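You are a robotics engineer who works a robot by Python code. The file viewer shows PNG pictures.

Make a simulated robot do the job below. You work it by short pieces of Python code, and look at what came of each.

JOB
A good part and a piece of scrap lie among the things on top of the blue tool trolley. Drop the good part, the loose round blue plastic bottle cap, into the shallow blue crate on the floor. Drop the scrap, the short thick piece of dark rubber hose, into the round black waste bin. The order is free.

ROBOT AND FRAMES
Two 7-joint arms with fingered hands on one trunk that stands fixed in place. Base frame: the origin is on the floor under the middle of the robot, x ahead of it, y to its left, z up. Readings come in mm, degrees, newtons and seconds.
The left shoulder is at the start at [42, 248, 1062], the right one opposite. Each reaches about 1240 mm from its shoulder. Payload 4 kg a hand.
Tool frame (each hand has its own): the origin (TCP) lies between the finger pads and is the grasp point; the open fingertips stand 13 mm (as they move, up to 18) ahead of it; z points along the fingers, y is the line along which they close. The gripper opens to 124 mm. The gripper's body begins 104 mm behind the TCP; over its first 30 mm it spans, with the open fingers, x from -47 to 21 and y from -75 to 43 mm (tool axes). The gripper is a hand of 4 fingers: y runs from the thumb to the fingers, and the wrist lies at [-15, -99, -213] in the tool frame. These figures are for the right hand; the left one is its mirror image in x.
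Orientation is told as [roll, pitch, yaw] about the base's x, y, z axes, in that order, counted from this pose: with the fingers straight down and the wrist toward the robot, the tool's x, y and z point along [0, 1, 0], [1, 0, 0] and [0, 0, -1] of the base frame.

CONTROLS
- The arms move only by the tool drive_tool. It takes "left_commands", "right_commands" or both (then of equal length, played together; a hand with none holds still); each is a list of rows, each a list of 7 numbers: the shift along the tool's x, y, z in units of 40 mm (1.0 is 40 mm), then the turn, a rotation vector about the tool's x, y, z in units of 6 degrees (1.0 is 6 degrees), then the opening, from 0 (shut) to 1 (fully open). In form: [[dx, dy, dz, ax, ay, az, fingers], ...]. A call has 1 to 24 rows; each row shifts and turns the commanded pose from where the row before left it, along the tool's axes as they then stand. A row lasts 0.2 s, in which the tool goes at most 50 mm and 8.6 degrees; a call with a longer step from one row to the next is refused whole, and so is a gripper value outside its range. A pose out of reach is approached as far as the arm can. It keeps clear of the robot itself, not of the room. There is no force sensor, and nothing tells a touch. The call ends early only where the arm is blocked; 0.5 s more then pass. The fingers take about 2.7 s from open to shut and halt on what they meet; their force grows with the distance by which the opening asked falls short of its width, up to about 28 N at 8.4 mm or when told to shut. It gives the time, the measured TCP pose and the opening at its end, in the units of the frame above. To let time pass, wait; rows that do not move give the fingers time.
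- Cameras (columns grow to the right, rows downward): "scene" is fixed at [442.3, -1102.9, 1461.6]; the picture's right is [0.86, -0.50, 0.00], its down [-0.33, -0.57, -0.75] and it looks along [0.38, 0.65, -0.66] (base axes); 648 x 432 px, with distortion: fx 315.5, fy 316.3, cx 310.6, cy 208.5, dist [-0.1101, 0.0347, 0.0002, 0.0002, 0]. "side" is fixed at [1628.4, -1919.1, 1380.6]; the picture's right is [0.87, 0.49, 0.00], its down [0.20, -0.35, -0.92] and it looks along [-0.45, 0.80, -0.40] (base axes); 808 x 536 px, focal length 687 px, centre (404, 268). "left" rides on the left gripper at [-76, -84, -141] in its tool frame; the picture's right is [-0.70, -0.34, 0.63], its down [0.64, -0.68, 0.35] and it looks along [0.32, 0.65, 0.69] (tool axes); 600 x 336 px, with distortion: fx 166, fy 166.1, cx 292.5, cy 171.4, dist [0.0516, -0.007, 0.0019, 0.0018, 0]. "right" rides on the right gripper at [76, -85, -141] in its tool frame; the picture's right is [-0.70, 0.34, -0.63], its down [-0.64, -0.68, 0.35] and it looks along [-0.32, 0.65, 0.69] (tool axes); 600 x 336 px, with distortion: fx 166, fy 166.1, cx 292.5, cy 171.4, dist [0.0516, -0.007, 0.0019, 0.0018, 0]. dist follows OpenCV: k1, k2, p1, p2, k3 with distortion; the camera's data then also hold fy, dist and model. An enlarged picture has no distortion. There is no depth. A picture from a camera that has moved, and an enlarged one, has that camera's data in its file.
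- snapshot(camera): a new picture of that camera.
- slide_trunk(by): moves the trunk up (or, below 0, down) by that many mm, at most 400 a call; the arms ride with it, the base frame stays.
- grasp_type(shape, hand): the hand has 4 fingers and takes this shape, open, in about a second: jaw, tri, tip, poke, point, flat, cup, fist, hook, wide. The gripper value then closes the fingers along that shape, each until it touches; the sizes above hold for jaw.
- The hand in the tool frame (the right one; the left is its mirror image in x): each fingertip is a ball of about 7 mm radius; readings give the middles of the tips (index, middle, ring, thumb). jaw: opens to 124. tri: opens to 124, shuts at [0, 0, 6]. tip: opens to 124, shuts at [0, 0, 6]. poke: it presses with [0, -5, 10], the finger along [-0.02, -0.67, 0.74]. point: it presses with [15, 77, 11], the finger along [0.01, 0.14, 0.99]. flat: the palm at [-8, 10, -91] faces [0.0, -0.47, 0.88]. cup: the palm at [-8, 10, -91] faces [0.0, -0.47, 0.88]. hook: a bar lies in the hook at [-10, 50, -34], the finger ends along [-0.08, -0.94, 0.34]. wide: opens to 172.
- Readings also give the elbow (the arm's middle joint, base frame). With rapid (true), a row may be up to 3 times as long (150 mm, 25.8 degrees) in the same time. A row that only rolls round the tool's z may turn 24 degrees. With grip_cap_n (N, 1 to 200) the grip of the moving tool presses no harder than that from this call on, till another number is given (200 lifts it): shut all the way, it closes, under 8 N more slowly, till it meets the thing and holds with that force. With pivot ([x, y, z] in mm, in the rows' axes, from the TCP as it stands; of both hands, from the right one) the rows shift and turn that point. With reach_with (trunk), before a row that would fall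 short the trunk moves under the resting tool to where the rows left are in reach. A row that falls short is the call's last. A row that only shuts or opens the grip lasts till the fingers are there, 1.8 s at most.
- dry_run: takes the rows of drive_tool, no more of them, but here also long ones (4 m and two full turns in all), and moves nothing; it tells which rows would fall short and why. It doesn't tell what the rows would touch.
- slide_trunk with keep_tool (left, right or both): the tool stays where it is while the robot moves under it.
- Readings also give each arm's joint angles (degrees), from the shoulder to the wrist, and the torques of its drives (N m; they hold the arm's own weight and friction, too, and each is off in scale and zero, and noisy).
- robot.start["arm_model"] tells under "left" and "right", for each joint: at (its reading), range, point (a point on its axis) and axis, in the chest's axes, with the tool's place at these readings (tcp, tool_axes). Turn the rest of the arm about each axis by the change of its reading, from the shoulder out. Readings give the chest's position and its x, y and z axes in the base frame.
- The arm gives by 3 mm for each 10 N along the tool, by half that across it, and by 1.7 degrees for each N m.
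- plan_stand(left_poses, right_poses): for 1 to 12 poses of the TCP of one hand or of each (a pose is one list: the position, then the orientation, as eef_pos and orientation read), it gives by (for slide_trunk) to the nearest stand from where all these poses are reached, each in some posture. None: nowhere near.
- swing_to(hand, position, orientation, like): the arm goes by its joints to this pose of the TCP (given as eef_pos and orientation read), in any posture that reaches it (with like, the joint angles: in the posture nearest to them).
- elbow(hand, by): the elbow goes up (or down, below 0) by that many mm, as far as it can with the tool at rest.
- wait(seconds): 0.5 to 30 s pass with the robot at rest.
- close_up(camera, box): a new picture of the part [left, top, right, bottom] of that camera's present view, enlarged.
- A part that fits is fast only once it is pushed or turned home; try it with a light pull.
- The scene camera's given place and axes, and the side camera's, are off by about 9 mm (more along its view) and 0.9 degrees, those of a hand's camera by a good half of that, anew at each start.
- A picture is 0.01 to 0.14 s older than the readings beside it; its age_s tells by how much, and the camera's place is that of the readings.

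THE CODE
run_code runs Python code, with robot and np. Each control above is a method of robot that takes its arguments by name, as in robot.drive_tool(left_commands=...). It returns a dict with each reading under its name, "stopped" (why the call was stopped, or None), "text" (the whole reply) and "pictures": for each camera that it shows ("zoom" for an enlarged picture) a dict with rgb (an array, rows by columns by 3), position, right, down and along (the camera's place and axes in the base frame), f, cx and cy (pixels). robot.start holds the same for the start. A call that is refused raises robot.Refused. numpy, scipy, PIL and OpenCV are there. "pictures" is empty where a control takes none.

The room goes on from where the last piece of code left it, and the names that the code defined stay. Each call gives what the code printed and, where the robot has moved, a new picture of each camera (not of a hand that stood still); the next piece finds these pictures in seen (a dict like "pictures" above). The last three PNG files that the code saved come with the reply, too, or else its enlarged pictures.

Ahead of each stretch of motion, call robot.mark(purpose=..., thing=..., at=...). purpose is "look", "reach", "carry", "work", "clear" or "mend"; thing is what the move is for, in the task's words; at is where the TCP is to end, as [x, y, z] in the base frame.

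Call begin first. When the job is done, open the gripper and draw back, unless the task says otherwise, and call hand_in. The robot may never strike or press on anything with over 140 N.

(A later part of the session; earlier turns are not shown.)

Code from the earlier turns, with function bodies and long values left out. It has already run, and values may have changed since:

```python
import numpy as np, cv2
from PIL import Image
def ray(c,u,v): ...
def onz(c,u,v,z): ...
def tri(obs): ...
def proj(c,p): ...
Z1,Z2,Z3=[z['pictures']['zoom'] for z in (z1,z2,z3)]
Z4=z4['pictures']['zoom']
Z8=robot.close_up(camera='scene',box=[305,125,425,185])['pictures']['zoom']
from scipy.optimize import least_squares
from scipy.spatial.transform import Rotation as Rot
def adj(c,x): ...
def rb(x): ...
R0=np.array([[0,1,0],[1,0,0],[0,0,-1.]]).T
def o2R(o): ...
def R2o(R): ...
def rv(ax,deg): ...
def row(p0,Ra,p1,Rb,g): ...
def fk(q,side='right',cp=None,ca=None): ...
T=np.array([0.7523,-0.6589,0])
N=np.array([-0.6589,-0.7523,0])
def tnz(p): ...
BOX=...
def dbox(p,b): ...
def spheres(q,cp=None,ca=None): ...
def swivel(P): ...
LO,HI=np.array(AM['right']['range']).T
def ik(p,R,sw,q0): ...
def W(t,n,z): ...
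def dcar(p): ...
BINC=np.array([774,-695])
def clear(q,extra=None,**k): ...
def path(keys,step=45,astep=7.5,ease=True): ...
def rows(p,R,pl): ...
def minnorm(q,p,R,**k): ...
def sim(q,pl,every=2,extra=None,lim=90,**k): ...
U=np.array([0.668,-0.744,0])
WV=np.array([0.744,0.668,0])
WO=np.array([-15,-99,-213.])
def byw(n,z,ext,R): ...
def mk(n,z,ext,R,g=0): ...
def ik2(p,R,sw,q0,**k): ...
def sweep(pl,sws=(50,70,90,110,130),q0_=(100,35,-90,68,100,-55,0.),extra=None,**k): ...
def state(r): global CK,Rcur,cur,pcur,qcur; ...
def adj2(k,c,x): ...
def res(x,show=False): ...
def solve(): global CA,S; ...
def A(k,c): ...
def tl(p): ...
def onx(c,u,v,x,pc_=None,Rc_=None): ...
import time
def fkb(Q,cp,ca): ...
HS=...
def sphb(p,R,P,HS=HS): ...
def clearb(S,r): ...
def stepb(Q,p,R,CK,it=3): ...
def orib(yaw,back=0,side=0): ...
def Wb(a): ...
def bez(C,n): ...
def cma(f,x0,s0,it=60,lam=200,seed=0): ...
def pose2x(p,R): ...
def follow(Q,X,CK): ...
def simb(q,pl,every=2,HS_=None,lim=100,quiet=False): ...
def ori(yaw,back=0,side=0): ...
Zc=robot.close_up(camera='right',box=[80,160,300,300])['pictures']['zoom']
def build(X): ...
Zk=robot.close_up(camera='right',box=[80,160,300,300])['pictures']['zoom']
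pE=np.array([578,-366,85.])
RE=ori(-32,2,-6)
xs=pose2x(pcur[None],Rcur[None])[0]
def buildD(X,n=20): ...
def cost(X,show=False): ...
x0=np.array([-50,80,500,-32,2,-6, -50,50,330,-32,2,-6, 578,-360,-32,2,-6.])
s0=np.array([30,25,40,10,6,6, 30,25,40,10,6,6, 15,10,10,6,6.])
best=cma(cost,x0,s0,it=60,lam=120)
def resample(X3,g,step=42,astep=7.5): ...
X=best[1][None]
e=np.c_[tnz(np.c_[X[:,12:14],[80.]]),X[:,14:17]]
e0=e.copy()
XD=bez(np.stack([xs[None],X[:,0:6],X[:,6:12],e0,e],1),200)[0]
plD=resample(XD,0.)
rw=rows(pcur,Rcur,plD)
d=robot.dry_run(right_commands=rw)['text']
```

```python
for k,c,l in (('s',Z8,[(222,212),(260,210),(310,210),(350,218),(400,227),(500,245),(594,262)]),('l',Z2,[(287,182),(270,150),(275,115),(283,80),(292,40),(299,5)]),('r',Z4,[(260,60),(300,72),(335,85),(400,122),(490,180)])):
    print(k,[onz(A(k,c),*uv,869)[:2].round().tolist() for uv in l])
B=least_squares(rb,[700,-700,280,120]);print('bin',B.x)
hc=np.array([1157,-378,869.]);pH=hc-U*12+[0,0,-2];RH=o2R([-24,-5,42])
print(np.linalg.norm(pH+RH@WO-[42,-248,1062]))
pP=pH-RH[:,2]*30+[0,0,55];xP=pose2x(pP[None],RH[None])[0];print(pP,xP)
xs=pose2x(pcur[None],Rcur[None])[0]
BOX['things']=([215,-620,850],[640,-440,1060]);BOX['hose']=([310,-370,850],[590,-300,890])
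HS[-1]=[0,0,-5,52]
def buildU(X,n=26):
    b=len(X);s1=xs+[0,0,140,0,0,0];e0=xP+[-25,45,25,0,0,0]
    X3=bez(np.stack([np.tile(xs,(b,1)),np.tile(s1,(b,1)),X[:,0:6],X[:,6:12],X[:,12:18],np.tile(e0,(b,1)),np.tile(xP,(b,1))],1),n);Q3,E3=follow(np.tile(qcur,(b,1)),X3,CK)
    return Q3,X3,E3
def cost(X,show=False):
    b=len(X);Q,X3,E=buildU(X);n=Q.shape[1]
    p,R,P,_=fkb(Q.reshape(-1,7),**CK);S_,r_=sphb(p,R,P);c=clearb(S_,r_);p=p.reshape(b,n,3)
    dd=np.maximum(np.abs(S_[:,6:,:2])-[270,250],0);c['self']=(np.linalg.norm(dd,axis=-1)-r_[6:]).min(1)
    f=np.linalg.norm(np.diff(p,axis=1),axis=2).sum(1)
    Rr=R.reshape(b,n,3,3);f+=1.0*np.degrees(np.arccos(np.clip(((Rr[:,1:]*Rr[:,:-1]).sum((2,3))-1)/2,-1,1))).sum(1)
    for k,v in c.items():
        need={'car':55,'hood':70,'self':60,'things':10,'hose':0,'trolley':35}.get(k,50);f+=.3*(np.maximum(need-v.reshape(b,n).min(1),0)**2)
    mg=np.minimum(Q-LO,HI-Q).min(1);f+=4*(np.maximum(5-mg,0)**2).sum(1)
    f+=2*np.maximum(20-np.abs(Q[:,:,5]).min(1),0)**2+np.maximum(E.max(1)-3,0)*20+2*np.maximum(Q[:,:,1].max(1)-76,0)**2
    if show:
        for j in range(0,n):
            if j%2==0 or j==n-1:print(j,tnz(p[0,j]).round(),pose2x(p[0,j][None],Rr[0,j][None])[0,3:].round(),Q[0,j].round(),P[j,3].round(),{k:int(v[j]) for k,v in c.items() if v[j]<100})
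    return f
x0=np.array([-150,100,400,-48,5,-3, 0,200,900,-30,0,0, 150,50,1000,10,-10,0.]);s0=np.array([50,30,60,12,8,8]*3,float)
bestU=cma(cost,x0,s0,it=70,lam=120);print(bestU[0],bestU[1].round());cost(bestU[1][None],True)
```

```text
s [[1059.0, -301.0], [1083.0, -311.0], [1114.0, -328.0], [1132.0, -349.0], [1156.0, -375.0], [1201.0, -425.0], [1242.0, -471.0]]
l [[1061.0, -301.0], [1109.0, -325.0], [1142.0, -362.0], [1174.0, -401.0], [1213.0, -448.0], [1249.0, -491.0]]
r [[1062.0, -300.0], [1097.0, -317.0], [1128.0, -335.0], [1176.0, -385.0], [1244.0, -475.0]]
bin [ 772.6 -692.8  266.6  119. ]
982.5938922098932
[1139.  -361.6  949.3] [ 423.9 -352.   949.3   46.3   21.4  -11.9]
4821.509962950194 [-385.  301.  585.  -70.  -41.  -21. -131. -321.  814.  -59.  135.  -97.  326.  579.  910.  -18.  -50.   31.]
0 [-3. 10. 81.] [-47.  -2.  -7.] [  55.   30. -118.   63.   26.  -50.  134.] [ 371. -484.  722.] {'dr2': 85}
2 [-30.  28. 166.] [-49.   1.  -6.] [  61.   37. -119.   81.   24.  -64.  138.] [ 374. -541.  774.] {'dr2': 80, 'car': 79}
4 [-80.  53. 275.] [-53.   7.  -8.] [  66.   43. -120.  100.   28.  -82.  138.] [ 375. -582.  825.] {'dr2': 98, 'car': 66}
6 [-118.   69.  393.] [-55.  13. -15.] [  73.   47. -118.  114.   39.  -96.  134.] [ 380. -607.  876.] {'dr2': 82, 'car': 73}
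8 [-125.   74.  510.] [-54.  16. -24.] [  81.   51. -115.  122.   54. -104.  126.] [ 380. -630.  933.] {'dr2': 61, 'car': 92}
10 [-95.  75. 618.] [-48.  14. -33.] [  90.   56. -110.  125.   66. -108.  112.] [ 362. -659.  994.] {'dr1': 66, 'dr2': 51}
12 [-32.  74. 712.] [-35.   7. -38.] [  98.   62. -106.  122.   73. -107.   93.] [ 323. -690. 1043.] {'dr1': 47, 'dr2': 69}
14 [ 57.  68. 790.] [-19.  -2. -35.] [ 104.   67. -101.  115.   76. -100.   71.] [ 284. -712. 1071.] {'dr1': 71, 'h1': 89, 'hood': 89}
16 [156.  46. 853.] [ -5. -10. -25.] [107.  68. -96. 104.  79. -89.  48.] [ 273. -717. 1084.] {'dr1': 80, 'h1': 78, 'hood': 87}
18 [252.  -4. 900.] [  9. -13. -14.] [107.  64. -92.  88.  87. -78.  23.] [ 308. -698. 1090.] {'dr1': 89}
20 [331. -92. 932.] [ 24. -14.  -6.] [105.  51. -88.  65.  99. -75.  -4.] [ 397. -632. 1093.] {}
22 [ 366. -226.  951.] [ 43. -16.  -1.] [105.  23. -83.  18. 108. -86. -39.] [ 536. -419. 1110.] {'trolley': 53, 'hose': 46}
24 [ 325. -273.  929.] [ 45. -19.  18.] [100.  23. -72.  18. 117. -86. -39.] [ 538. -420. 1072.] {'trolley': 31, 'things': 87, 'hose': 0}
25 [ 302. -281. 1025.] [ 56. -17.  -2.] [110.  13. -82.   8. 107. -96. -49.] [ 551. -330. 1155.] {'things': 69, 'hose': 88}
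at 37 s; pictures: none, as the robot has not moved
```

```python
def pose2x(p,R):
    zt=R[:,:,2];ax=np.cross([0,0,-1.],zt);sn=np.linalg.norm(ax,axis=1,keepdims=True)+1e-9;v=ax/sn*np.arctan2(sn,-zt[:,2:3])
    Ry=Rot.from_rotvec(-v).as_matrix()@R@R0.T
    return np.c_[tnz(p),np.degrees(np.arctan2(Ry[:,1,0],Ry[:,0,0])),-np.degrees(v@N),np.degrees(v@T)]
xP=pose2x(pP[None],RH[None])[0];xs=pose2x(pcur[None],Rcur[None])[0];print(xP,xs,np.abs(ori(*xP[3:])-RH).max())
x0=np.array([-150,100,400,-48,5,-3, 0,200,900,-30,0,0, 150,50,1000,10,-10,0.]);s0=np.array([50,30,60,12,8,8]*3,float)
bestU=cma(cost,x0,s0,it=70,lam=120);print(bestU[0],bestU[1].round());cost(bestU[1][None],True)
```

```text
[ 423.9 -352.   949.3   40.9  -24.4    1.8] [ -3.1  10.1  80.6 -47.8  -2.2  -6.9] 3.973221741521149e-05
1370.8539253801905 [ 109.  193.  329.   35.  -40.  -12.   99.  150. 1102.  -50.    9.   -2.   91.   95.  789.  -42.  -22.  -19.]
0 [-3. 10. 81.] [-48.  -2.  -7.] [  55.   27. -120.   62.   21.  -61.  138.] [ 375. -457.  708.] {'dr2': 92}
2 [  5.  24. 150.] [-42.  -5.  -7.] [  61.   34. -123.   76.   16.  -66.  137.] [ 385. -514.  761.] {'dr2': 80}
4 [ 24.  52. 239.] [-32.  -9.  -8.] [  68.   42. -128.   91.    9.  -69.  132.] [ 382. -579.  832.] {'dr2': 81, 'car': 75}
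6 [ 46.  81. 351.] [-24. -13.  -8.] [  79.   53. -132.  105.    4.  -71.  123.] [ 355. -646.  918.] {'dr2': 59, 'car': 60}
8 [ 68. 100. 476.] [-19. -14.  -8.] [  92.   63. -134.  117.    6.  -70.  111.] [ 296. -703.  999.] {'dr2': 49, 'h2': 81, 'hood': 97, 'car': 64}
10 [ 90. 104. 601.] [-18. -15.  -8.] [ 105.   73. -133.  125.   15.  -70.   96.] [ 229. -737. 1050.] {'dr1': 85, 'dr2': 49, 'h2': 68, 'hood': 87, 'car': 85}
12 [115.  88. 711.] [-18. -15.  -8.] [ 116.   76. -130.  128.   27.  -72.   84.] [ 198. -747. 1077.] {'dr1': 71, 'dr2': 75, 'h1': 65, 'hood': 98}
14 [146.  51. 797.] [-17. -15.  -8.] [ 122.   74. -125.  125.   37.  -73.   76.] [ 214. -739. 1105.] {'dr1': 58, 'h1': 48, 'hood': 93}
16 [187.  -8. 857.] [-11. -17.  -8.] [ 125.   68. -123.  118.   44.  -69.   68.] [ 257. -718. 1139.] {'dr1': 49, 'h1': 61, 'hood': 91}
18 [239. -85. 896.] [ -1. -19.  -6.] [ 125.   60. -121.  106.   51.  -60.   56.] [ 313. -682. 1168.] {'trolley': 99, 'dr1': 77}
20 [ 300. -175.  922.] [ 13. -21.  -4.] [ 123.   50. -120.   90.   63.  -47.   36.] [ 377. -629. 1187.] {'trolley': 40, 'hose': 78}
22 [ 363. -264.  940.] [ 28. -23.  -1.] [ 119.   40. -118.   70.   86.  -37.    2.] [ 446. -557. 1183.] {'trolley': 42, 'things': 98, 'hose': 13}
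24 [ 412. -334.  951.] [ 39. -24.   1.] [ 110.   30. -106.   46.  105.  -42.  -33.] [ 508. -475. 1138.] {'trolley': 53, 'things': 26, 'hose': 13}
25 [ 424. -352.  949.] [ 41. -24.   2.] [ 108.   25. -103.   37.  108.  -44.  -41.] [ 526. -440. 1124.] {'trolley': 51, 'things': 7, 'hose': 11}
at 37 s; pictures: none, as the robot has not moved
```

```python
X=bestU[1][None];s1=xs+[0,0,140,0,0,0];e0=xP+[-25,45,25,0,0,0]
XU=bez(np.stack([xs[None],s1[None],X[:,0:6],X[:,6:12],X[:,12:18],e0[None],xP[None]],1),400)[0]
k=int(np.argmax(XU[:,2]>350))
pl_a=resample(XU[:k+1],.6,step=45);pl_b=resample(XU[k:],.6,step=46);print(len(pl_a),len(pl_b))
Qa=simb(qcur,pl_a,every=3)
rw=[[0,0,0,0,0,0,.6],[0,0,0,0,0,0,.6]]+rows(pcur,Rcur,pl_a);d=robot.dry_run(right_commands=rw)['text'];print(d)
if d.startswith('every'):
    robot.mark(purpose='clear',thing='blue bottle cap',at=pl_a[-1][0].round().tolist())
    r=robot.drive_tool(right_commands=rw);state(r)
    Zs=robot.close_up(camera='scene',box=[200,260,340,380])['pictures']['zoom']
```

```text
8 23
0 [ -2.  12. 101.] [  56.   29. -121.   66.   20.  -62.  138.] 0 [ 379. -474.  723.] {'dr2': 86}
3 [ 19.  45. 216.] [  66.   40. -126.   87.   10.  -69.  134.] 0 [ 384. -564.  814.] {'dr2': 80, 'car': 81}
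6 [ 43.  77. 332.] [  77.   51. -131.  103.    4.  -71.  125.] 0 [ 360. -636.  903.] {'dr2': 62, 'car': 60}
7 [ 46.  81. 352.] [  79.   53. -132.  105.    4.  -71.  123.] 0 [ 354. -647.  918.] {'dr2': 59, 'car': 58}
every row is in reach
right fingertips at the last pose, as now bent (base frame): [[605.0, -445.0, 350.0], [597.0, -461.0, 354.0], [549.0, -439.0, 433.0], [540.0, -427.0, 339.0]]
None
time_s: 40.8
left_eef_pos: [876.3, 2.6, 1140.0]
right_eef_pos: [571.8, -438.8, 350.5]
right_orientation: [-11.6, -9.6, -23.1]
right_opening: 73.6
right_shape: tri
right_fingertips: [[8.5, 43.7, 4.8], [-9.2, 43.1, 5.1], [-24.0, -10.3, -67.4], [0.6, -44.8, 5.2]]
right_joint angles: [72.4, 55.3, -122.5, 104.8, 2.2, -71.5, 118.1]
right_joint torques: [31.23, 10.64, 7.71, 3.73, -0.29, -0.79, -0.06]
right_elbow: [322.0, -658.8, 901.0]
right joints allow a turn about the tool's z of: [100.0, -80.0]
trunk travel left (down, up): [-225.0, 252.0]
chest position: [8.2, -2.1, 1065.5]
chest axes: [[0.9872, 0.0004, -0.1595], [0.0, 1.0, 0.0027], [0.1595, -0.0027, 0.9872]]
fk [ 569.5 -436.3  357.9] sw 120 ext 669.0 {'dr2': 53, 'hood': 133, 'car': 16}
at 41 s; pictures: scene, right, side, 109_zoom.png
```

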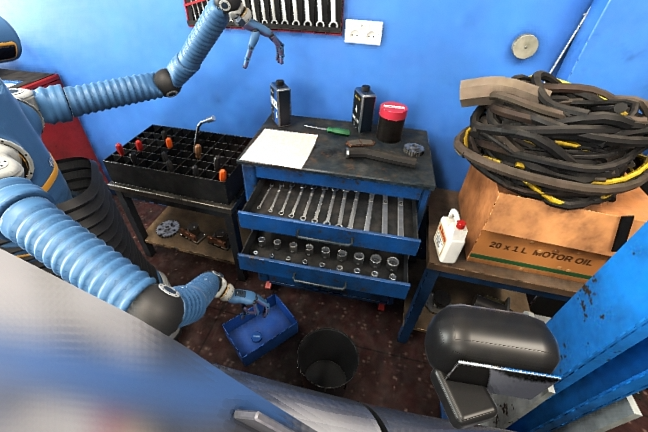

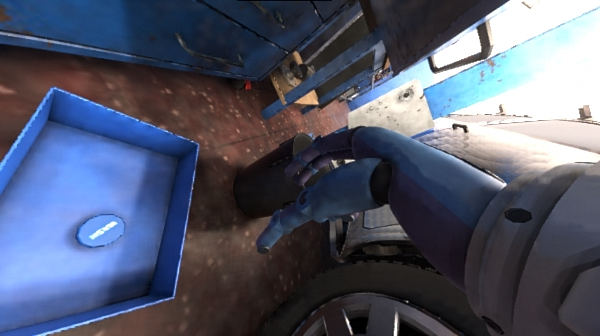

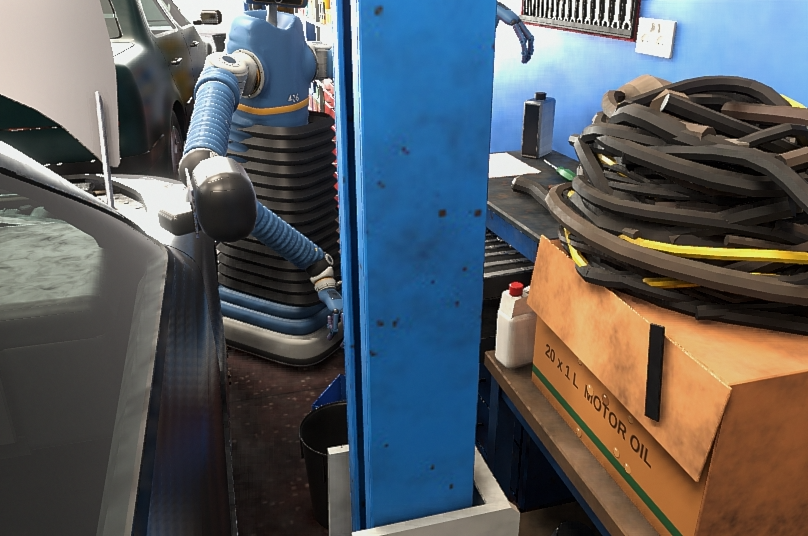

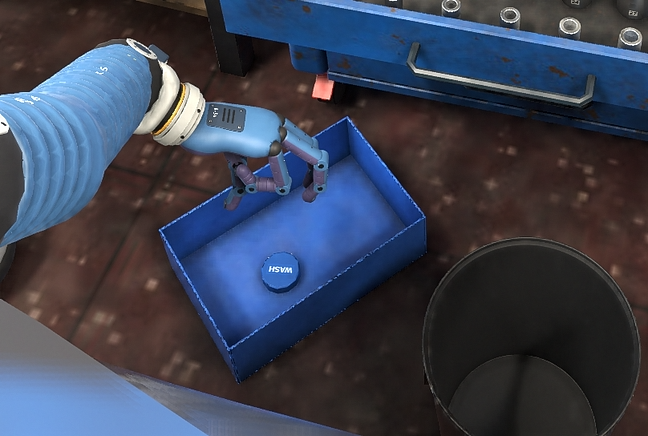

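```python
Qb=simb(qcur,pl_b,every=2)
print('with j3 held')
def ikfix(q,p,R,j,val,it=12):
    Q=np.array(q,float)[None].copy();Q[0,j]=val
    for _ in range(it):
        pp,Rr,P,AX=fkb(Q,**CK);e=np.r_[p-pp[0],300*Rot.from_matrix(R@Rr[0].T).as_rotvec()]
        J=np.concatenate([np.cross(AX[0],pp[0]-P[0]),300*AX[0]],1).T;J[:,j]=0
        Q=Q+np.clip(np.degrees(J.T@np.linalg.solve(J@J.T+25*np.eye(6),e)),-8,8)
    return Q[0]
for val in (-122,-112):
  q=qcur.copy()
  for i,(p,R,g) in enumerate(pl_b[:14]):
    q=ikfix(q,p,R,2,max(val,-122+3*i));pp,Rr,P,_=fkb(q,**CK);c=clearb(*sphb(pp,Rr,P))
    if i%2==0:print(i,q.round(),P[0,3].round(),{k:int(v[0]) for k,v in c.items() if v[0]<100})
Ze=robot.close_up(camera='side',box=[130,110,330,270])['pictures']['zoom']
```

```text
0 [ 50.  85. 374.] [  74.   58. -123.  108.    2.  -71.  116.] 0 [ 314. -672.  911.] {'dr2': 55, 'car': 19}
2 [ 65.  99. 462.] [  82.   65. -123.  116.    4.  -71.  107.] 0 [ 274. -709.  964.] {'dr2': 48, 'h2': 89, 'hood': 95, 'car': 33}
4 [ 80. 105. 550.] [  90.   72. -122.  123.   10.  -71.   97.] 0 [ 230. -734. 1005.] {'dr1': 94, 'dr2': 49, 'h2': 62, 'hood': 89, 'car': 49}
6 [ 97. 101. 639.] [  97.   77. -119.  127.   18.  -72.   88.] 0 [ 196. -747. 1033.] {'dr1': 80, 'dr2': 48, 'h1': 89, 'h2': 79, 'hood': 99, 'car': 75}
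8 [119.  84. 725.] [ 104.   78. -114.  128.   28.  -74.   79.] 0 [ 187. -750. 1053.] {'dr1': 73, 'dr2': 83, 'h1': 61}
10 [148.  48. 802.] [ 110.   75. -110.  125.   37.  -75.   72.] 0 [ 211. -743. 1074.] {'dr1': 56, 'h1': 48, 'hood': 93}
12 [188. -10. 859.] [ 113.   70. -108.  117.   43.  -73.   64.] 0 [ 256. -724. 1097.] {'dr1': 50, 'h1': 62, 'hood': 86}
14 [234. -78. 894.] [ 114.   63. -107.  107.   48.  -65.   53.] 0 [ 308. -695. 1117.] {'dr1': 74, 'h1': 97}
16 [ 284. -151.  916.] [ 114.   55. -106.   95.   56.  -56.   38.] 0 [ 361. -656. 1131.] {'trolley': 52, 'dr1': 96}
18 [ 334. -224.  932.] [ 113.   47. -105.   80.   68.  -47.   16.] 0 [ 416. -606. 1137.] {'trolley': 34, 'hose': 37}
20 [ 386. -297.  946.] [ 109.   37. -100.   59.   87.  -43.  -14.] 0 [ 476. -534. 1126.] {'trolley': 48, 'things': 64, 'hose': 8}
22 [ 424. -352.  949.] [105.  26. -93.  37.  99. -47. -40.] 0 [ 527. -441. 1104.] {'trolley': 51, 'things': 7, 'hose': 11}
with j3 held
0 [  74.   58. -122.  108.    2.  -71.  115.] [ 311. -673.  909.] {'dr2': 55, 'car': 16}
2 [  76.   67. -116.  116.    4.  -71.  104.] [ 257. -713.  949.] {'dr2': 48, 'h2': 89, 'hood': 95, 'car': 15}
4 [  79.   73. -110.  123.    9.  -71.   94.] [ 212. -738.  983.] {'dr1': 94, 'dr2': 49, 'h2': 62, 'hood': 96, 'car': 28}
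6 [  84.   78. -104.  127.   18.  -73.   85.] [ 183. -749. 1009.] {'dr1': 80, 'dr2': 48, 'h1': 89, 'h2': 79, 'car': 58}
8 [ 89.  79. -98. 128.  27. -76.  76.] [ 179. -752. 1027.] {'dr1': 73, 'dr2': 83, 'h1': 61, 'car': 95}
10 [ 94.  76. -92. 125.  36. -78.  68.] [ 206. -744. 1038.] {'dr1': 56, 'h1': 48, 'hood': 95}
12 [ 95.  70. -86. 117.  41. -77.  58.] [ 255. -726. 1042.] {'dr1': 50, 'h1': 62, 'hood': 84}
0 [  66.   60. -112.  108.    1.  -71.  110.] [ 282. -682.  886.] {'dr2': 55, 'car': -16}
2 [  73.   67. -112.  116.    3.  -71.  102.] [ 248. -715.  940.] {'dr2': 48, 'h2': 89, 'hood': 97, 'car': 6}
4 [  79.   73. -110.  123.    9.  -71.   94.] [ 212. -738.  983.] {'dr1': 94, 'dr2': 49, 'h2': 62, 'hood': 96, 'car': 28}
6 [  84.   78. -104.  127.   18.  -73.   85.] [ 183. -749. 1009.] {'dr1': 80, 'dr2': 48, 'h1': 89, 'h2': 79, 'car': 58}
8 [ 89.  79. -98. 128.  27. -76.  76.] [ 179. -752. 1027.] {'dr1': 73, 'dr2': 83, 'h1': 61, 'car': 95}
10 [ 94.  76. -92. 125.  36. -78.  68.] [ 206. -744. 1038.] {'dr1': 56, 'h1': 48, 'hood': 95}
12 [ 95.  70. -86. 117.  41. -77.  58.] [ 255. -726. 1042.] {'dr1': 50, 'h1': 62, 'hood': 84}
at 41 s; pictures: 111_zoom.png
```

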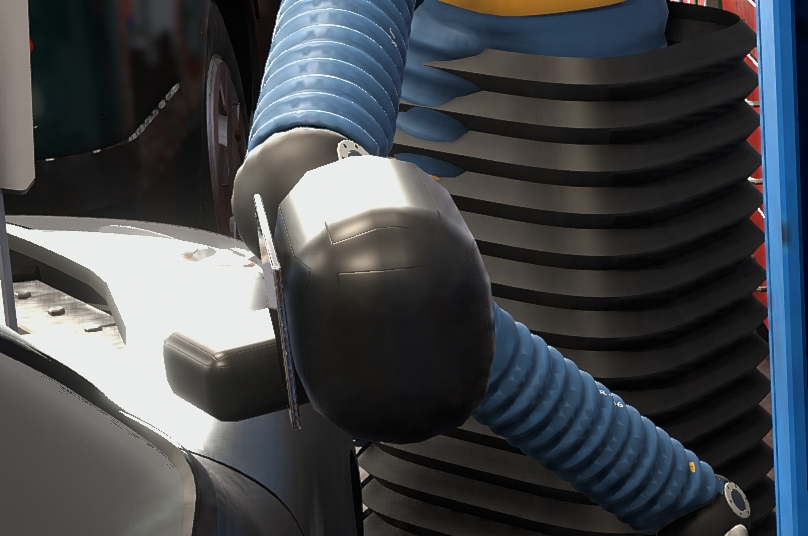

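```python
LOs=LO.copy();LOs[2]=-122.6
def stepb(Q,p,R,CK,it=3):
    for _ in range(it):
        pp,Rr,P,AX=fkb(Q,**CK);E=R@Rr.transpose(0,2,1)
        e=np.concatenate([p-pp,150*np.stack([E[:,2,1]-E[:,1,2],E[:,0,2]-E[:,2,0],E[:,1,0]-E[:,0,1]],1)],1)
        J=np.concatenate([np.cross(AX,pp[:,None]-P),300*AX],2).transpose(0,2,1)
        dq=np.degrees((J.transpose(0,2,1)@np.linalg.solve(J@J.transpose(0,2,1)+25*np.eye(6),e[...,None]))[...,0])
        bad=Q[:,2]+dq[:,2]<LOs[2]
        if bad.any():
            J2=J[bad].copy();J2[:,:,2]=0
            dq[bad]=np.degrees((J2.transpose(0,2,1)@np.linalg.solve(J2@J2.transpose(0,2,1)+25*np.eye(6),e[bad][...,None]))[...,0])
        Q=Q+np.clip(dq,-10,10)
    return Q,np.linalg.norm(e,axis=1)
xs=pose2x(pcur[None],Rcur[None])[0]
def ctrlU(X):
    b=len(X);e0=xP+[-25,45,25,0,0,0]
    return np.stack([np.tile(xs,(b,1)),X[:,0:6],X[:,6:12],X[:,12:18],np.tile(e0,(b,1)),np.tile(xP,(b,1))],1)
def cost(X,show=False):
    b=len(X);X3=bez(ctrlU(X),26);Q,E=follow(np.tile(qcur,(b,1)),X3,CK);n=Q.shape[1]
    p,R,P,_=fkb(Q.reshape(-1,7),**CK);S_,r_=sphb(p,R,P);c=clearb(S_,r_);p=p.reshape(b,n,3)
    f=np.linalg.norm(np.diff(p,axis=1),axis=2).sum(1)
    Rr=R.reshape(b,n,3,3);f+=1.0*np.degrees(np.arccos(np.clip(((Rr[:,1:]*Rr[:,:-1]).sum((2,3))-1)/2,-1,1))).sum(1)
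    for k,v in c.items():
        need={'hood':70,'things':5,'hose':0,'trolley':35}.get(k,45);v=v.reshape(b,n)
        if k=='car':f+=.1*(np.maximum(55-v,0)**2).sum(1)
        else:f+=.4*(np.maximum(need-v.min(1),0)**2)
    mg=np.minimum(Q-LO,HI-Q).min(1);f+=4*(np.maximum(8-mg,0)**2).sum(1)
    f+=2*np.maximum(20-np.abs(Q[:,:,5]).min(1),0)**2+np.maximum(E.max(1)-3,0)*20+2*np.maximum(Q[:,:,1].max(1)-76,0)**2
    if show:
        for j in range(0,n):
            if j%2==0 or j<6 or j==n-1:print(j,tnz(p[0,j]).round(),X3[0,j,3:].round(),Q[0,j].round(),P[j,3].round(),{k:int(v[j]) for k,v in c.items() if v[j]<100})
    return f
x0=np.array([0,70,520,-30,-10,-8, 60,170,900,-30,-10,-5, 150,50,900,0,-15,0.]);s0=np.array([40,30,60,12,8,8]*3,float)
bestU=cma(cost,x0,s0,it=60,lam=120);print(bestU[0],bestU[1].round());cost(bestU[1][None],True)
```

```text
1178.417692908931 [ 116.  215. 1153.  -20.  -10.  -33.  346. -324.  761.   68.  -33.   26.  213.  -14.  928.    2.  -19.  -20.]
0 [ 48.  80. 350.] [-24. -13.  -8.] [  73.   55. -122.  105.    3.  -71.  118.] [ 324. -660.  895.] {'dr2': 57, 'car': 21}
1 [ 64.  97. 493.] [-22. -12. -12.] [  85.   66. -122.  118.   11.  -75.  103.] [ 277. -709.  977.] {'dr2': 42, 'h2': 76, 'hood': 93, 'car': 48}
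2 [ 83.  98. 603.] [-18. -13. -14.] [  96.   72. -121.  125.   20.  -76.   89.] [ 234. -734. 1026.] {'dr1': 72, 'dr2': 42, 'h2': 68, 'hood': 86, 'car': 79}
3 [104.  87. 688.] [-13. -14. -14.] [ 104.   75. -119.  127.   28.  -74.   76.] [ 209. -743. 1053.] {'dr1': 64, 'dr2': 58, 'h1': 63, 'h2': 94, 'hood': 93}
4 [126.  69. 751.] [ -8. -15. -13.] [ 110.   76. -116.  126.   35.  -72.   65.] [ 203. -745. 1069.] {'dr1': 66, 'dr2': 97, 'h1': 46, 'hood': 96}
5 [148.  45. 797.] [ -2. -16. -12.] [ 114.   75. -114.  123.   41.  -69.   56.] [ 209. -743. 1082.] {'dr1': 52, 'h1': 44, 'hood': 94}
6 [169.  19. 830.] [  4. -17. -10.] [ 116.   73. -113.  120.   46.  -65.   49.] [ 222. -737. 1094.] {'dr1': 45, 'h1': 45, 'hood': 90}
8 [206. -33. 869.] [ 13. -20.  -7.] [ 118.   69. -111.  112.   53.  -58.   36.] [ 256. -722. 1112.] {'dr1': 51, 'h1': 71, 'hood': 87}
10 [237. -80. 887.] [ 20. -21.  -5.] [ 118.   64. -111.  105.   59.  -52.   27.] [ 292. -702. 1125.] {'trolley': 99, 'dr1': 67, 'h1': 91, 'hood': 98}
12 [ 264. -120.  898.] [ 25. -23.  -3.] [ 117.   60. -111.   99.   64.  -48.   20.] [ 325. -681. 1134.] {'trolley': 68, 'dr1': 78}
14 [ 287. -153.  909.] [ 27. -23.  -3.] [ 117.   56. -110.   93.   68.  -46.   14.] [ 355. -659. 1142.] {'trolley': 45, 'dr1': 89, 'hose': 85}
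16 [ 311. -185.  921.] [ 29. -23.  -3.] [ 116.   51. -110.   86.   73.  -45.    8.] [ 384. -634. 1148.] {'trolley': 34, 'hose': 67}
18 [ 336. -220.  934.] [ 31. -23.  -3.] [ 115.   47. -109.   78.   79.  -44.    0.] [ 414. -604. 1152.] {'trolley': 37, 'hose': 42}
20 [ 364. -259.  947.] [ 34. -24.  -2.] [ 113.   41. -106.   68.   86.  -44.  -10.] [ 448. -566. 1148.] {'trolley': 49, 'hose': 21}
22 [ 393. -302.  954.] [ 37. -24.  -0.] [ 110.   35. -103.   55.   94.  -44.  -23.] [ 483. -519. 1135.] {'trolley': 56, 'things': 57, 'hose': 16}
24 [ 417. -340.  953.] [ 40. -24.   2.] [107.  28. -98.  42. 100. -45. -36.] [ 516. -464. 1118.] {'trolley': 55, 'things': 20, 'hose': 15}
25 [ 424. -352.  949.] [ 41. -24.   2.] [106.  26. -97.  37. 102. -46. -40.] [ 527. -441. 1111.] {'trolley': 51, 'things': 7, 'hose': 11}
at 41 s; pictures: none, as the robot has not moved
```

```python
XU=bez(ctrlU(bestU[1][None]),600)[0];plU=resample(XU,.6,step=47);print(len(plU))
Qu=simb(qcur,plU,every=4)
rw=rows(pcur,Rcur,plU);d=robot.dry_run(right_commands=rw)['text'];print(d)
if d.startswith('every') and len(rw)<=24:
    robot.mark(purpose='reach',thing='rubber hose',at=pH.round().tolist())
    r=robot.drive_tool(right_commands=rw);state(r)
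    H1=robot.close_up(camera='right',box=[170,100,400,300])['pictures']['zoom']
    H2=robot.close_up(camera='left',box=[390,0,510,110])['pictures']['zoom']
    H3=robot.close_up(camera='scene',box=[325,100,435,185])['pictures']['zoom']
```

```text
23
0 [ 50.  83. 373.] [  74.   57. -123.  107.    4.  -72.  116.] 0 [ 318. -669.  909.] {'dr2': 52, 'car': 21}
4 [ 73.  99. 550.] [  90.   69. -121.  122.   15.  -76.   96.] 0 [ 253. -724. 1003.] {'dr1': 80, 'dr2': 43, 'h2': 64, 'hood': 87, 'car': 58}
8 [116.  78. 723.] [ 105.   76. -115.  127.   32.  -74.   69.] 0 [ 203. -746. 1057.] {'dr1': 71, 'dr2': 78, 'h1': 49, 'hood': 96}
12 [191. -11. 856.] [ 115.   71. -109.  116.   51.  -61.   41.] 0 [ 241. -730. 1099.] {'dr1': 46, 'h1': 59, 'hood': 87}
16 [ 288. -153.  909.] [ 115.   56. -108.   92.   68.  -47.   13.] 0 [ 355. -660. 1133.] {'trolley': 45, 'dr1': 89, 'hose': 85}
20 [ 389. -295.  953.] [ 110.   36. -101.   57.   91.  -45.  -21.] 0 [ 479. -528. 1131.] {'trolley': 55, 'things': 64, 'hose': 15}
22 [ 424. -352.  949.] [105.  26. -95.  37. 100. -46. -40.] 0 [ 527. -441. 1107.] {'trolley': 51, 'things': 7, 'hose': 11}
every row is in reach
right fingertips at the last pose, as now bent (base frame): [[1167.0, -327.0, 946.0], [1177.0, -340.0, 953.0], [1123.0, -369.0, 1020.0], [1106.0, -393.0, 942.0]]
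None
time_s: 46.7
left_eef_pos: [876.9, 3.7, 1139.4]
right_eef_pos: [1139.2, -364.3, 949.7]
right_orientation: [-23.7, -5.1, 42.2]
right_opening: 74.0
right_shape: tri
right_fingertips: [[8.5, 43.7, 4.8], [-9.2, 43.1, 5.1], [-24.0, -10.3, -67.4], [0.6, -44.8, 5.2]]
right_joint angles: [105.8, 26.7, -95.2, 38.6, 99.9, -45.9, -39.2]
right_joint torques: [59.65, -2.07, 10.34, -2.13, 0.35, 0.43, 0.13]
right_elbow: [521.4, -449.1, 1119.3]
right joints allow a turn about the tool's z of: [120.0, -10.0]
trunk travel left (down, up): [-225.0, 252.0]
chest position: [10.4, -1.3, 1066.0]
chest axes: [[0.9871, 0.0004, -0.1601], [-0.0001, 1.0, 0.0019], [0.1601, -0.0019, 0.9871]]
fk [1134.3 -359.7  958.7] sw 94 ext 968.0 {'trolley': 125, 'things': 2, 'hose': 93}
at 47 s; pictures: scene, right, side, 114_zoom.png, 115_zoom.png, 116_zoom.png
```

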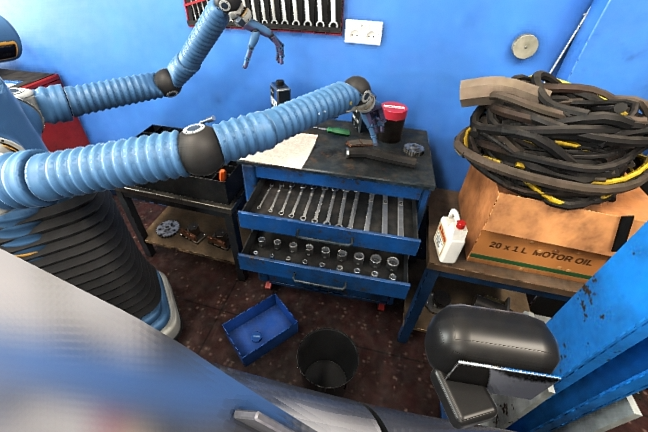

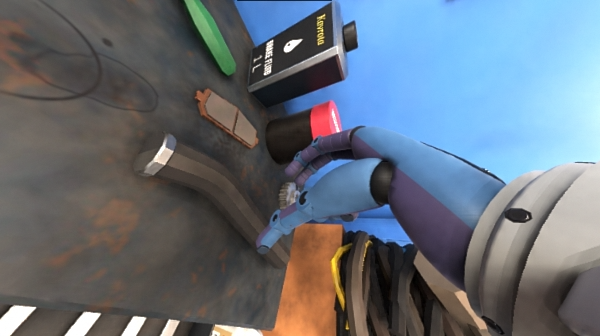

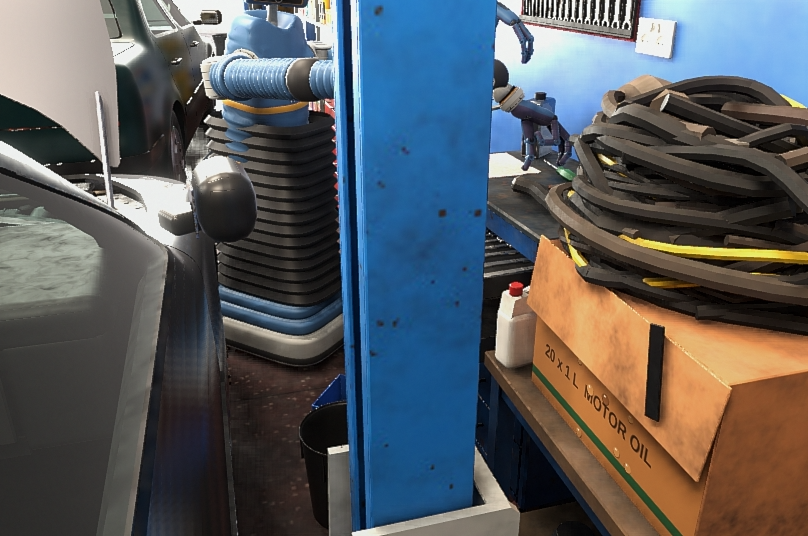

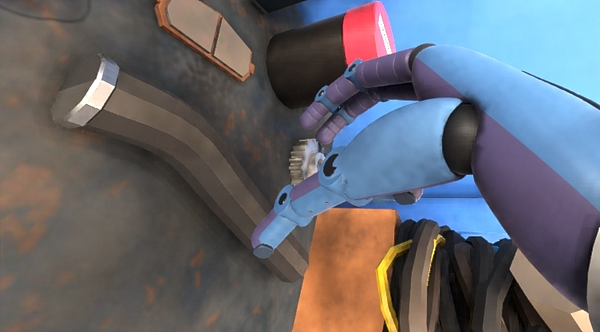

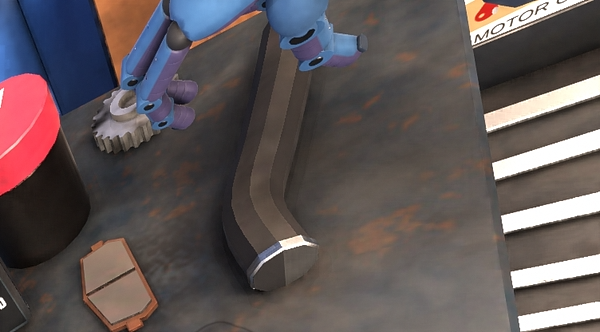

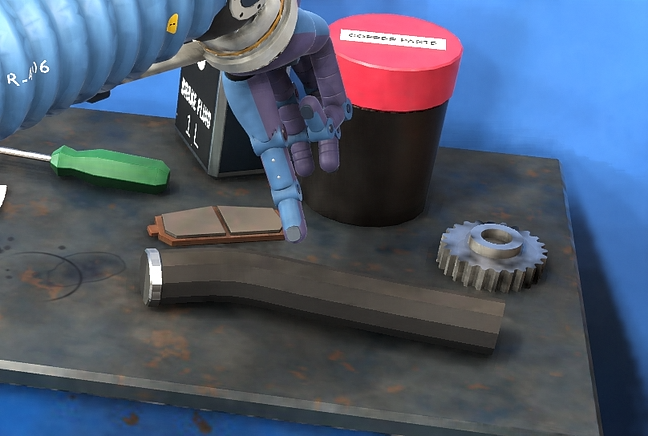

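```python
ed=[(A('r',H1),[(215,141),(240,170),(262,197),(190,188),(215,213),(245,245)]),(A('l',H2),[(232,190),(245,140),(258,80),(287,185),(297,135),(310,80)]),(A('s',H3),[(330,266),(400,281),(495,299),(300,313),(400,335),(485,352)])]
def hf(x):
    a=np.radians(x[2]);u=np.array([np.cos(a),np.sin(a),0]);c0=hc+WV*x[0]+[0,0,x[1]];r=[]
    for c,l in ed:
        for uv in l:
            o,d=ray(c,*uv);n=np.cross(d,u);n/=np.linalg.norm(n);r.append(abs((o-c0)@n)-x[3])
    return r
F=least_squares(hf,[0,0,-48,19]);print(F.x,np.round(F.fun,1))
for f in np.array(cur['right_fingertips'])[[0,1,3]]:
    w=pcur+Rcur@f;print(proj(A('r',H1),w),proj(A('l',H2),w),proj(A('s',H3),w))
print('end A',tri([(A('r',H1),75,98),(A('l',H2),286,268),(A('s',H3),146,278)]),'end B',onz(A('s',H3),499,326,869),onz(A('r',H1),297,274,869))
print('pad',tri([(A('r',H1),217,36),(A('l',H2),113,281),(A('s',H3),220,220)]))
```

```text
[ -1.5   2.5 -50.5  17.8] [-1.5  0.   0.8 -0.1 -0.6 -0.2 -0.1 -1.2 -0.6 -0.6 -0.9  0.   1.1  0.4  1.1  0.5  1.3  0.7]
[310.4 122.7] [187.7 109.8] [309.5 166.4]
[326.3 138.4] [191.3  84.1] [333.6 162.2]
[264.1 245.1] [353.1  43.8] [298.8 232.6]
end A (array([1056.7, -301.9,  867.8]), [4.8, 2.6, 3.1]) end B [1240.7 -471.8  869. ] [1246.3 -487.6  869. ]
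pad (array([1170.7, -239.9,  857.7]), [3.1, 1.3, 1.9])
at 47 s; pictures: none, as the robot has not moved
```

```python
RG=o2R([-24,-4,41]);axp=np.array([1148,-370,869.]);pG=axp-7*np.array([.755,.656,0])+[0,0,-.5]
plG=[(pcur+(pG-pcur)*np.array([min(1,s*1.4),min(1,s*1.4),s]),RG,.62) for s in (.3,.65,.9,1)]
qG=simb(qcur,plG,every=3)[-1]
hw=[np.array([1058,-300,869.]),np.array([1086,-314,869.]),np.array([1114,-328,869.])]+[axp+np.array([.655,-.756,0])*s for s in(-20,15,50,85,115,142)]
HT=np.array([RG.T@(h-pG) for h in hw]);print(HT)
HS2=HS.copy();HS2[-1]=[0,0,-8,45]
BOXs=dict(BOX);BOX.pop('hose',None);BOX['things']=([215,-620,850],[640,-470,1060]);BOX['gear']=([535,-495,850],[615,-415,878]);BOX['carton']=([700,-700,0],[1400,-150,1200]);BOX['jug']=([670,-190,0],[790,-70,810]);BOX['post']=([880,20,0],[1300,400,2000])
def ctrlB(X):
    b=len(X);s0_=np.r_[tnz(pG),0,0,0];s1=s0_+[0,5,130,0,0,0];e=X[:,18:24];e0=e+[0,0,110,0,0,0]
    return np.stack([np.tile(s0_,(b,1)),np.tile(s1,(b,1)),X[:,0:6],X[:,6:12],X[:,12:18],e0,e],1)
def RofB(v): return Rot.from_rotvec(np.radians(v)).as_matrix()@RG
def costB(X,show=False,low=-1):
    b=len(X);X3=bez(ctrlB(X),28);Q=np.tile(qG,(b,1));Qs=[];Es=[]
    for j in range(X3.shape[1]):
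        Q,e=stepb(Q,Wb(X3[:,j]),RofB(X3[:,j,3:]),CK);Qs.append(Q);Es.append(e)
    Q=np.stack(Qs,1);E=np.stack(Es,1);n=Q.shape[1]
    p,R,P,_=fkb(Q.reshape(-1,7),**CK);S_,r_=sphb(p,R,P,HS2);c=clearb(S_,r_)
    Hh=p[:,None]+np.einsum('bij,kj->bki',R,HT);ch=clearb(Hh,np.full(len(HT),20.));p=p.reshape(b,n,3);Hh=Hh.reshape(b,n,-1,3)
    f=np.linalg.norm(np.diff(p,axis=1),axis=2).sum(1)
    Rr=R.reshape(b,n,3,3);f+=1.0*np.degrees(np.arccos(np.clip(((Rr[:,1:]*Rr[:,:-1]).sum((2,3))-1)/2,-1,1))).sum(1)
    ramp=np.minimum(np.maximum(p[:,:,2]-880,0)*.5+np.maximum(tnz(p)[:,:,1]+340,0)*.5-25,45)
    for k in c:
        v=c[k].reshape(b,n);vh=ch[k].reshape(b,n);need={'car':55,'hood':70,'mirror':60,'bin':35}.get(k,45)
        if k in('trolley','gear','things'):f+=.4*(np.maximum(ramp-15-v,0).max(1)**2+np.maximum(ramp-vh,0).max(1)**2)
        else:f+=.4*(np.maximum(need-v.min(1),0)**2+np.maximum(min(need,45)-vh.min(1),0)**2)
    mg=np.minimum(Q-LO,HI-Q).min(1);f+=4*(np.maximum(8-mg,0)**2).sum(1)
    f+=2*np.maximum(20-np.abs(Q[:,:,5]).min(1),0)**2+np.maximum(E.max(1)-3,0)*20+2*np.maximum(Q[:,:,1].max(1)-76,0)**2+4*np.maximum(26-Q[:,:,3].min(1),0)**2
    He=Hh[:,-1];rad=np.linalg.norm(He[...,:2]-BINC,axis=-1)
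    f+=.5*np.maximum(rad.max(1)-55,0)**2+.5*np.maximum(He[:,low,2]-220,0)+.03*np.maximum(He[:,low,2]-250,0)**2
    if show:
        for j in range(0,n):
            if j%2==0 or j==n-1:print(j,tnz(p[0,j]).round(),X3[0,j,3:].round(),Q[0,j].round(),P[j,3].round(),{k:int(v[j]) for k,v in c.items() if v[j]<80},'H',{k:int(v[j]) for k,v in ch.items() if v[j]<80})
        print(tnz(He[0]).round(),rad[0].round(),'z tool',Rr[0,-1][:,2].round(2))
    return f
BINC=np.array([773,-694.])
v1=np.degrees(Rot.from_matrix(rv(WV,-70)).as_rotvec());print(RofB(v1)@HT[-1])
x0=np.r_[380,-100,1000,v1*.1, 380,200,850,v1*.5, 370,180,600,v1, 369,141,380,v1];s0=np.array([30,40,40,12,12,12]*3+[15,15,20,8,8,8],float)
t0=time.time();b1=cma(lambda X:costB(X,low=0),x0,s0,it=60,lam=120);print(time.time()-t0,b1[0],b1[1].round());costB(b1[1][None],True,0)
```

```text
0 [ 430. -348.  925.] [104.  26. -96.  37. 100. -45. -39.] 0 [ 530. -441. 1098.] {'trolley': 27, 'things': 11, 'hose': -12}
3 [ 435. -345.  868.] [101.  26. -96.  36. 100. -42. -40.] 0 [ 531. -443. 1069.] {'trolley': -28, 'dr1': 93, 'things': 14, 'hose': -68}
[[ 101.6  -14.9  -46.9]
 [  75.5   -3.   -34.4]
 [  49.4    8.9  -21.9]
 [  18.3    7.1   -8.1]
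 [ -13.7    7.     6.1]
 [ -45.7    6.9   20.3]
 [ -77.7    6.9   34.6]
 [-105.1    6.8   46.8]
 [-129.8    6.8   57.7]]
[ 35.5 -32.8 133.7]
26.511910915374756 1078.5135590292698 [446. 170. 881.  -9.   4.  -1. 350. 212. 774. -31.  33. -28. 528. 268. 444. -65. -28. -19. 362. 149. 371. -66. -20. -26.]
0 [ 435. -345.  868.] [0. 0. 0.] [101.  26. -96.  36. 100. -42. -40.] [ 531. -443. 1069.] {'trolley': -19, 'things': 44, 'gear': 77} H {'trolley': -1, 'gear': 56}
2 [ 435. -308.  908.] [-1.  0. -0.] [104.  31. -97.  43.  98. -44. -37.] [ 510. -484. 1095.] {'trolley': 20} H {'trolley': 37}
4 [ 434. -228.  916.] [-3.  2. -1.] [ 108.   40. -100.   56.   94.  -46.  -32.] [ 465. -555. 1112.] {'trolley': 28} H {'trolley': 45}
6 [ 431. -131.  901.] [-7.  4. -4.] [ 110.   49. -104.   67.   88.  -47.  -27.] [ 408. -619. 1118.] {'trolley': 63} H {'trolley': 71}
8 [428. -36. 867.] [-13.   5.  -7.] [ 112.   57. -109.   76.   80.  -48.  -21.] [ 353. -666. 1114.] {'dr1': 58} H {'dr1': 65}
10 [425.  47. 818.] [-20.   6. -10.] [ 112.   63. -113.   83.   67.  -48.  -14.] [ 308. -697. 1100.] {'dr1': 49, 'h1': 51} H {'dr1': 66, 'h1': 43}
12 [425. 112. 759.] [-28.   5. -14.] [ 109.   67. -117.   87.   51.  -47.   -4.] [ 279. -714. 1080.] {'dr1': 76, 'h1': 46} H {}
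14 [425. 158. 694.] [-37.   2. -17.] [ 103.   68. -119.   88.   32.  -48.    9.] [ 271. -719. 1054.] {'h1': 67} H {}
16 [425. 185. 628.] [-45.  -3. -19.] [  95.   66. -120.   87.   13.  -51.   24.] [ 283. -712. 1021.] {'h2': 60} H {}
18 [422. 195. 565.] [-52.  -9. -21.] [  87.   62. -121.   82.   -2.  -57.   36.] [ 308. -693.  981.] {'h2': 42, 'car': 59} H {}
20 [414. 192. 511.] [-59. -14. -23.] [  80.   56. -122.   76.  -11.  -64.   45.] [ 337. -664.  934.] {'h2': 42, 'car': 51} H {}
22 [400. 180. 466.] [-63. -18. -24.] [  74.   51. -122.   70.  -15.  -70.   50.] [ 359. -632.  889.] {'dr2': 74, 'h2': 54, 'car': 54} H {}
24 [381. 164. 429.] [-65. -20. -25.] [  70.   46. -122.   64.  -16.  -74.   52.] [ 374. -601.  852.] {'h2': 77, 'car': 62, 'bin': 70} H {'bin': 77}
26 [365. 151. 393.] [-66. -20. -26.] [  66.   42. -122.   59.  -15.  -75.   53.] [ 382. -572.  820.] {'car': 76, 'bin': 45} H {'bin': 49}
27 [362. 149. 371.] [-66. -20. -26.] [  64.   40. -122.   55.  -15.  -74.   55.] [ 384. -555.  801.] {'bin': 33} H {'bin': 41}
[[311. 143. 271.]
 [329. 139. 296.]
 [348. 134. 320.]
 [359. 141. 352.]
 [372. 146. 384.]
 [384. 151. 416.]
 [397. 157. 448.]
 [408. 161. 476.]
 [418. 165. 501.]] [57. 38. 20.  9.  8. 21. 34. 46. 56.] z tool [ 0.2 -1.   0. ]
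at 47 s; pictures: none, as the robot has not moved
```

```python
res2=[]
for sg in (-1,1):
    Rf=rv([0,0,1],sg*120)@rv(WV,72);v2=np.degrees(Rot.from_matrix(Rf).as_rotvec());print(v2,RofB(v2)@HT[-1])
    x0=np.r_[380,-100,1000,v2*.15, 380,200,850,v2*.6, 370,180,600,v2*.9, 369,141,360,v2];s0=np.array([30,40,40,18,18,18]*3+[15,15,20,15,15,15],float)
    t0=time.time();b2=cma(lambda X:costB(X,low=-1),x0,s0,it=55,lam=110);print(time.time()-t0,b2[0],b2[1].round());costB(b2[1][None],True,-1);res2.append(b2)
```

```text
[  80.8  -26.4 -101.3] [ -42.5  -13.6 -135. ]
18.77817130088806 1258.4098435038075 [ 418. -104.  880.   36.   16. -122.  463.  124.  836.   31.    7. -123.  411.  104.  844.   89.  -32.  -98.  380.  141.  406.   73.  -10. -121.]
0 [ 435. -345.  868.] [0. 0. 0.] [101.  26. -96.  36. 100. -42. -40.] [ 531. -443. 1069.] {'trolley': -19, 'things': 44, 'gear': 77} H {'trolley': -1, 'gear': 56}
2 [ 434. -325.  908.] [ 2.  1. -8.] [ 105.   28. -100.   41.   95.  -44.  -26.] [ 521. -462. 1100.] {'trolley': 20, 'things': 65} H {'trolley': 32}
4 [ 433. -280.  921.] [  8.   3. -27.] [ 110.   32. -107.   48.   87.  -46.    4.] [ 501. -494. 1131.] {'trolley': 33} H {'trolley': 35}
6 [ 433. -218.  916.] [ 15.   4. -48.] [ 113.   36. -112.   55.   79.  -52.   32.] [ 476. -529. 1149.] {'trolley': 29} H {'trolley': 45}
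8 [ 433. -150.  901.] [ 23.   4. -68.] [ 115.   42. -115.   61.   75.  -59.   55.] [ 446. -569. 1153.] {'trolley': 52} H {'trolley': 56, 'dr1': 62}
10 [432. -82. 879.] [ 32.   3. -85.] [ 116.   48. -117.   67.   72.  -64.   74.] [ 408. -612. 1148.] {'dr1': 70} H {'trolley': 76, 'dr1': 62, 'h1': 67}
12 [431. -22. 852.] [ 41.   0. -97.] [ 116.   55. -117.   73.   69.  -65.   90.] [ 366. -653. 1135.] {'dr1': 49, 'h1': 70} H {'dr1': 65, 'h1': 59}
14 [427.  29. 818.] [  49.   -4. -105.] [ 115.   61. -118.   79.   64.  -63.  104.] [ 323. -686. 1117.] {'dr1': 57, 'h1': 47} H {'dr1': 75, 'h1': 64}
16 [421.  68. 776.] [  58.   -8. -109.] [ 113.   66. -119.   84.   58.  -59.  117.] [ 286. -710. 1095.] {'h1': 47} H {'h1': 72}
18 [412.  96. 723.] [  65.  -11. -112.] [ 109.   69. -120.   87.   51.  -55.  130.] [ 261. -723. 1074.] {'h1': 67} H {'h1': 78}
20 [403. 115. 659.] [  70.  -14. -113.] [ 103.   70. -121.   88.   44.  -50.  142.] [ 254. -727. 1052.] {'h2': 57} H {'h1': 75, 'h2': 73}
22 [393. 128. 585.] [  74.  -14. -115.] [  97.   69. -121.   86.   39.  -46.  153.] [ 264. -721. 1028.] {'h2': 41, 'car': 72} H {'h2': 63}
24 [385. 135. 507.] [  74.  -13. -118.] [  90.   65. -122.   81.   37.  -41.  160.] [ 287. -707.  998.] {'h2': 62, 'car': 52} H {'dr2': 78, 'h2': 46}
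26 [381. 140. 435.] [  74.  -11. -120.] [  84.   61. -123.   74.   37.  -36.  163.] [ 314. -687.  964.] {'h2': 42, 'car': 46} H {'h2': 57, 'bin': 50}
27 [380. 141. 406.] [  73.  -10. -121.] [  81.   59. -123.   71.   37.  -34.  165.] [ 324. -676.  948.] {'h2': 41, 'car': 45} H {'h2': 74, 'bin': 33}
[[430. 107. 502.]
 [422. 121. 475.]
 [415. 135. 448.]
 [395. 141. 421.]
 [376. 149. 392.]
 [358. 156. 364.]
 [339. 164. 335.]
 [322. 170. 311.]
 [308. 176. 289.]] [70. 58. 48. 28. 13. 20. 38. 55. 70.] z tool [ 0.5  0.2 -0.8]
[-17.6  83.2 101.3] [   9.5   43.6 -135. ]
22.0120792388916 1131.0940525835406 [ 466.  104.  875.  -12.    2.   -6.  368.  170.  792.   71.  -24.   15.  469.  299.  560. -130.   65.   80.  403.  147.  393. -117.   55.  129.]
0 [ 435. -345.  868.] [0. 0. 0.] [101.  26. -96.  36. 100. -42. -40.] [ 531. -443. 1069.] {'trolley': -19, 'things': 44, 'gear': 77} H {'trolley': -1, 'gear': 56}
2 [ 437. -312.  908.] [-0. -0. -0.] [104.  31. -97.  43.  98. -44. -37.] [ 512. -481. 1093.] {'trolley': 19, 'things': 76} H {'trolley': 37}
4 [ 438. -241.  917.] [ 0. -0.  0.] [106.  40. -98.  54.  97. -44. -35.] [ 468. -553. 1101.] {'trolley': 28} H {'trolley': 46}
6 [ 437. -152.  904.] [ 1. -0.  2.] [105.  50. -97.  63.  99. -43. -39.] [ 409. -622. 1091.] {'trolley': 52} H {'trolley': 62}
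8 [435. -63. 875.] [1. 1. 7.] [103.  59. -94.  69. 105. -44. -50.] [ 350. -672. 1072.] {'dr1': 65} H {}
10 [431.  18. 834.] [-4.  3. 15.] [ 99.  64. -93.  71. 110. -49. -65.] [ 306. -701. 1056.] {'dr1': 56, 'h1': 56} H {'dr1': 59, 'h1': 68}
12 [428.  86. 785.] [-13.   9.  26.] [ 97.  67. -94.  71. 109. -55. -80.] [ 282. -713. 1047.] {'dr1': 65, 'h1': 44} H {'dr1': 71}
14 [425. 138. 730.] [-28.  16.  40.] [ 97.  68. -98.  73. 101. -60. -93.] [ 276. -716. 1041.] {'h1': 70} H {}
16 [424. 172. 673.] [-47.  26.  57.] [  96.   67. -105.   76.   85.  -61. -103.] [ 280. -714. 1033.] {} H {'dr2': 46}
18 [423. 190. 615.] [-69.  36.  75.] [  94.   65. -113.   79.   65.  -61. -110.] [ 293. -706. 1020.] {} H {'dr2': 48, 'h2': 65}
20 [421. 192. 560.] [-89.  45.  92.] [  91.   62. -121.   80.   45.  -60. -115.] [ 314. -693. 1000.] {'h2': 79, 'car': 79} H {}
22 [416. 182. 509.] [-105.   51.  109.] [  84.   59. -121.   78.   29.  -61. -122.] [ 325. -679.  962.] {'h2': 47, 'car': 57} H {}
24 [410. 165. 462.] [-114.   55.  121.] [  80.   56. -123.   74.   20.  -60. -128.] [ 341. -661.  933.] {'h2': 43, 'car': 53} H {'bin': 75}
26 [404. 149. 417.] [-117.   55.  128.] [  76.   52. -123.   69.   18.  -58. -131.] [ 356. -640.  904.] {'dr2': 79, 'h2': 45, 'car': 56} H {'bin': 58}
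27 [403. 147. 393.] [-117.   55.  129.] [  74.   50. -123.   66.   18.  -56. -131.] [ 363. -628.  887.] {'h2': 54, 'car': 58} H {'bin': 57}
[[411. 173. 503.]
 [411. 173. 471.]
 [411. 174. 440.]
 [407. 160. 409.]
 [403. 148. 377.]
 [399. 136. 344.]
 [395. 123. 312.]
 [391. 113. 284.]
 [388. 103. 259.]] [55. 56. 56. 45. 36. 31. 32. 36. 42.] z tool [ 0.9 -0.3 -0.4]
at 47 s; pictures: none, as the robot has not moved
```

```python
rw=rows(pcur,Rcur,plG);d=robot.dry_run(right_commands=rw)['text'];print(d)
if d.startswith('every'):
    r=robot.drive_tool(right_commands=rw);state(r);print([ (pcur+Rcur@np.array(f)).round(1).tolist() for f in r['right_fingertips']])
    H4=robot.close_up(camera='right',box=[170,110,380,290])['pictures']['zoom']
    H5=robot.close_up(camera='left',box=[400,10,490,100])['pictures']['zoom']
    H6=robot.close_up(camera='side',box=[495,140,585,210])['pictures']['zoom']
```

```text
every row is in reach
right fingertips at the last pose, as now bent (base frame): [[1171.0, -339.0, 864.0], [1182.0, -351.0, 871.0], [1127.0, -378.0, 939.0], [1109.0, -403.0, 861.0]]
None
time_s: 48.6
left_eef_pos: [876.5, 3.4, 1140.3]
right_eef_pos: [1140.3, -373.1, 869.7]
right_orientation: [-23.9, -4.1, 40.8]
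right_opening: 76.5
right_shape: tri
right_fingertips: [[8.6, 45.9, 4.6], [-7.9, 45.7, 4.4], [-24.0, -10.3, -67.4], [-0.1, -46.1, 3.9]]
right_joint angles: [100.7, 26.9, -94.2, 38.5, 96.5, -42.2, -37.8]
right_joint torques: [59.18, -1.57, 9.42, -2.46, 0.29, 0.45, 0.17]
right_elbow: [522.1, -451.6, 1079.3]
right joints allow a turn about the tool's z of: [110.0, -10.0]
trunk travel left (down, up): [-225.0, 252.0]
chest position: [10.3, -1.2, 1066.1]
chest axes: [[0.9871, 0.0003, -0.1599], [0.0, 1.0, 0.0018], [0.1599, -0.0017, 0.9871]]
fk [1136.3 -369.5  877.6] sw 94 ext 968.0 {'trolley': 43, 'things': 38, 'gear': 87}
[[1171.5, -338.3, 865.3], [1180.7, -350.1, 872.1], [1125.2, -379.1, 940.1], [1106.8, -404.2, 862.9]]
at 49 s; pictures: scene, right, side, 120_zoom.png, 121_zoom.png, 122_zoom.png
```

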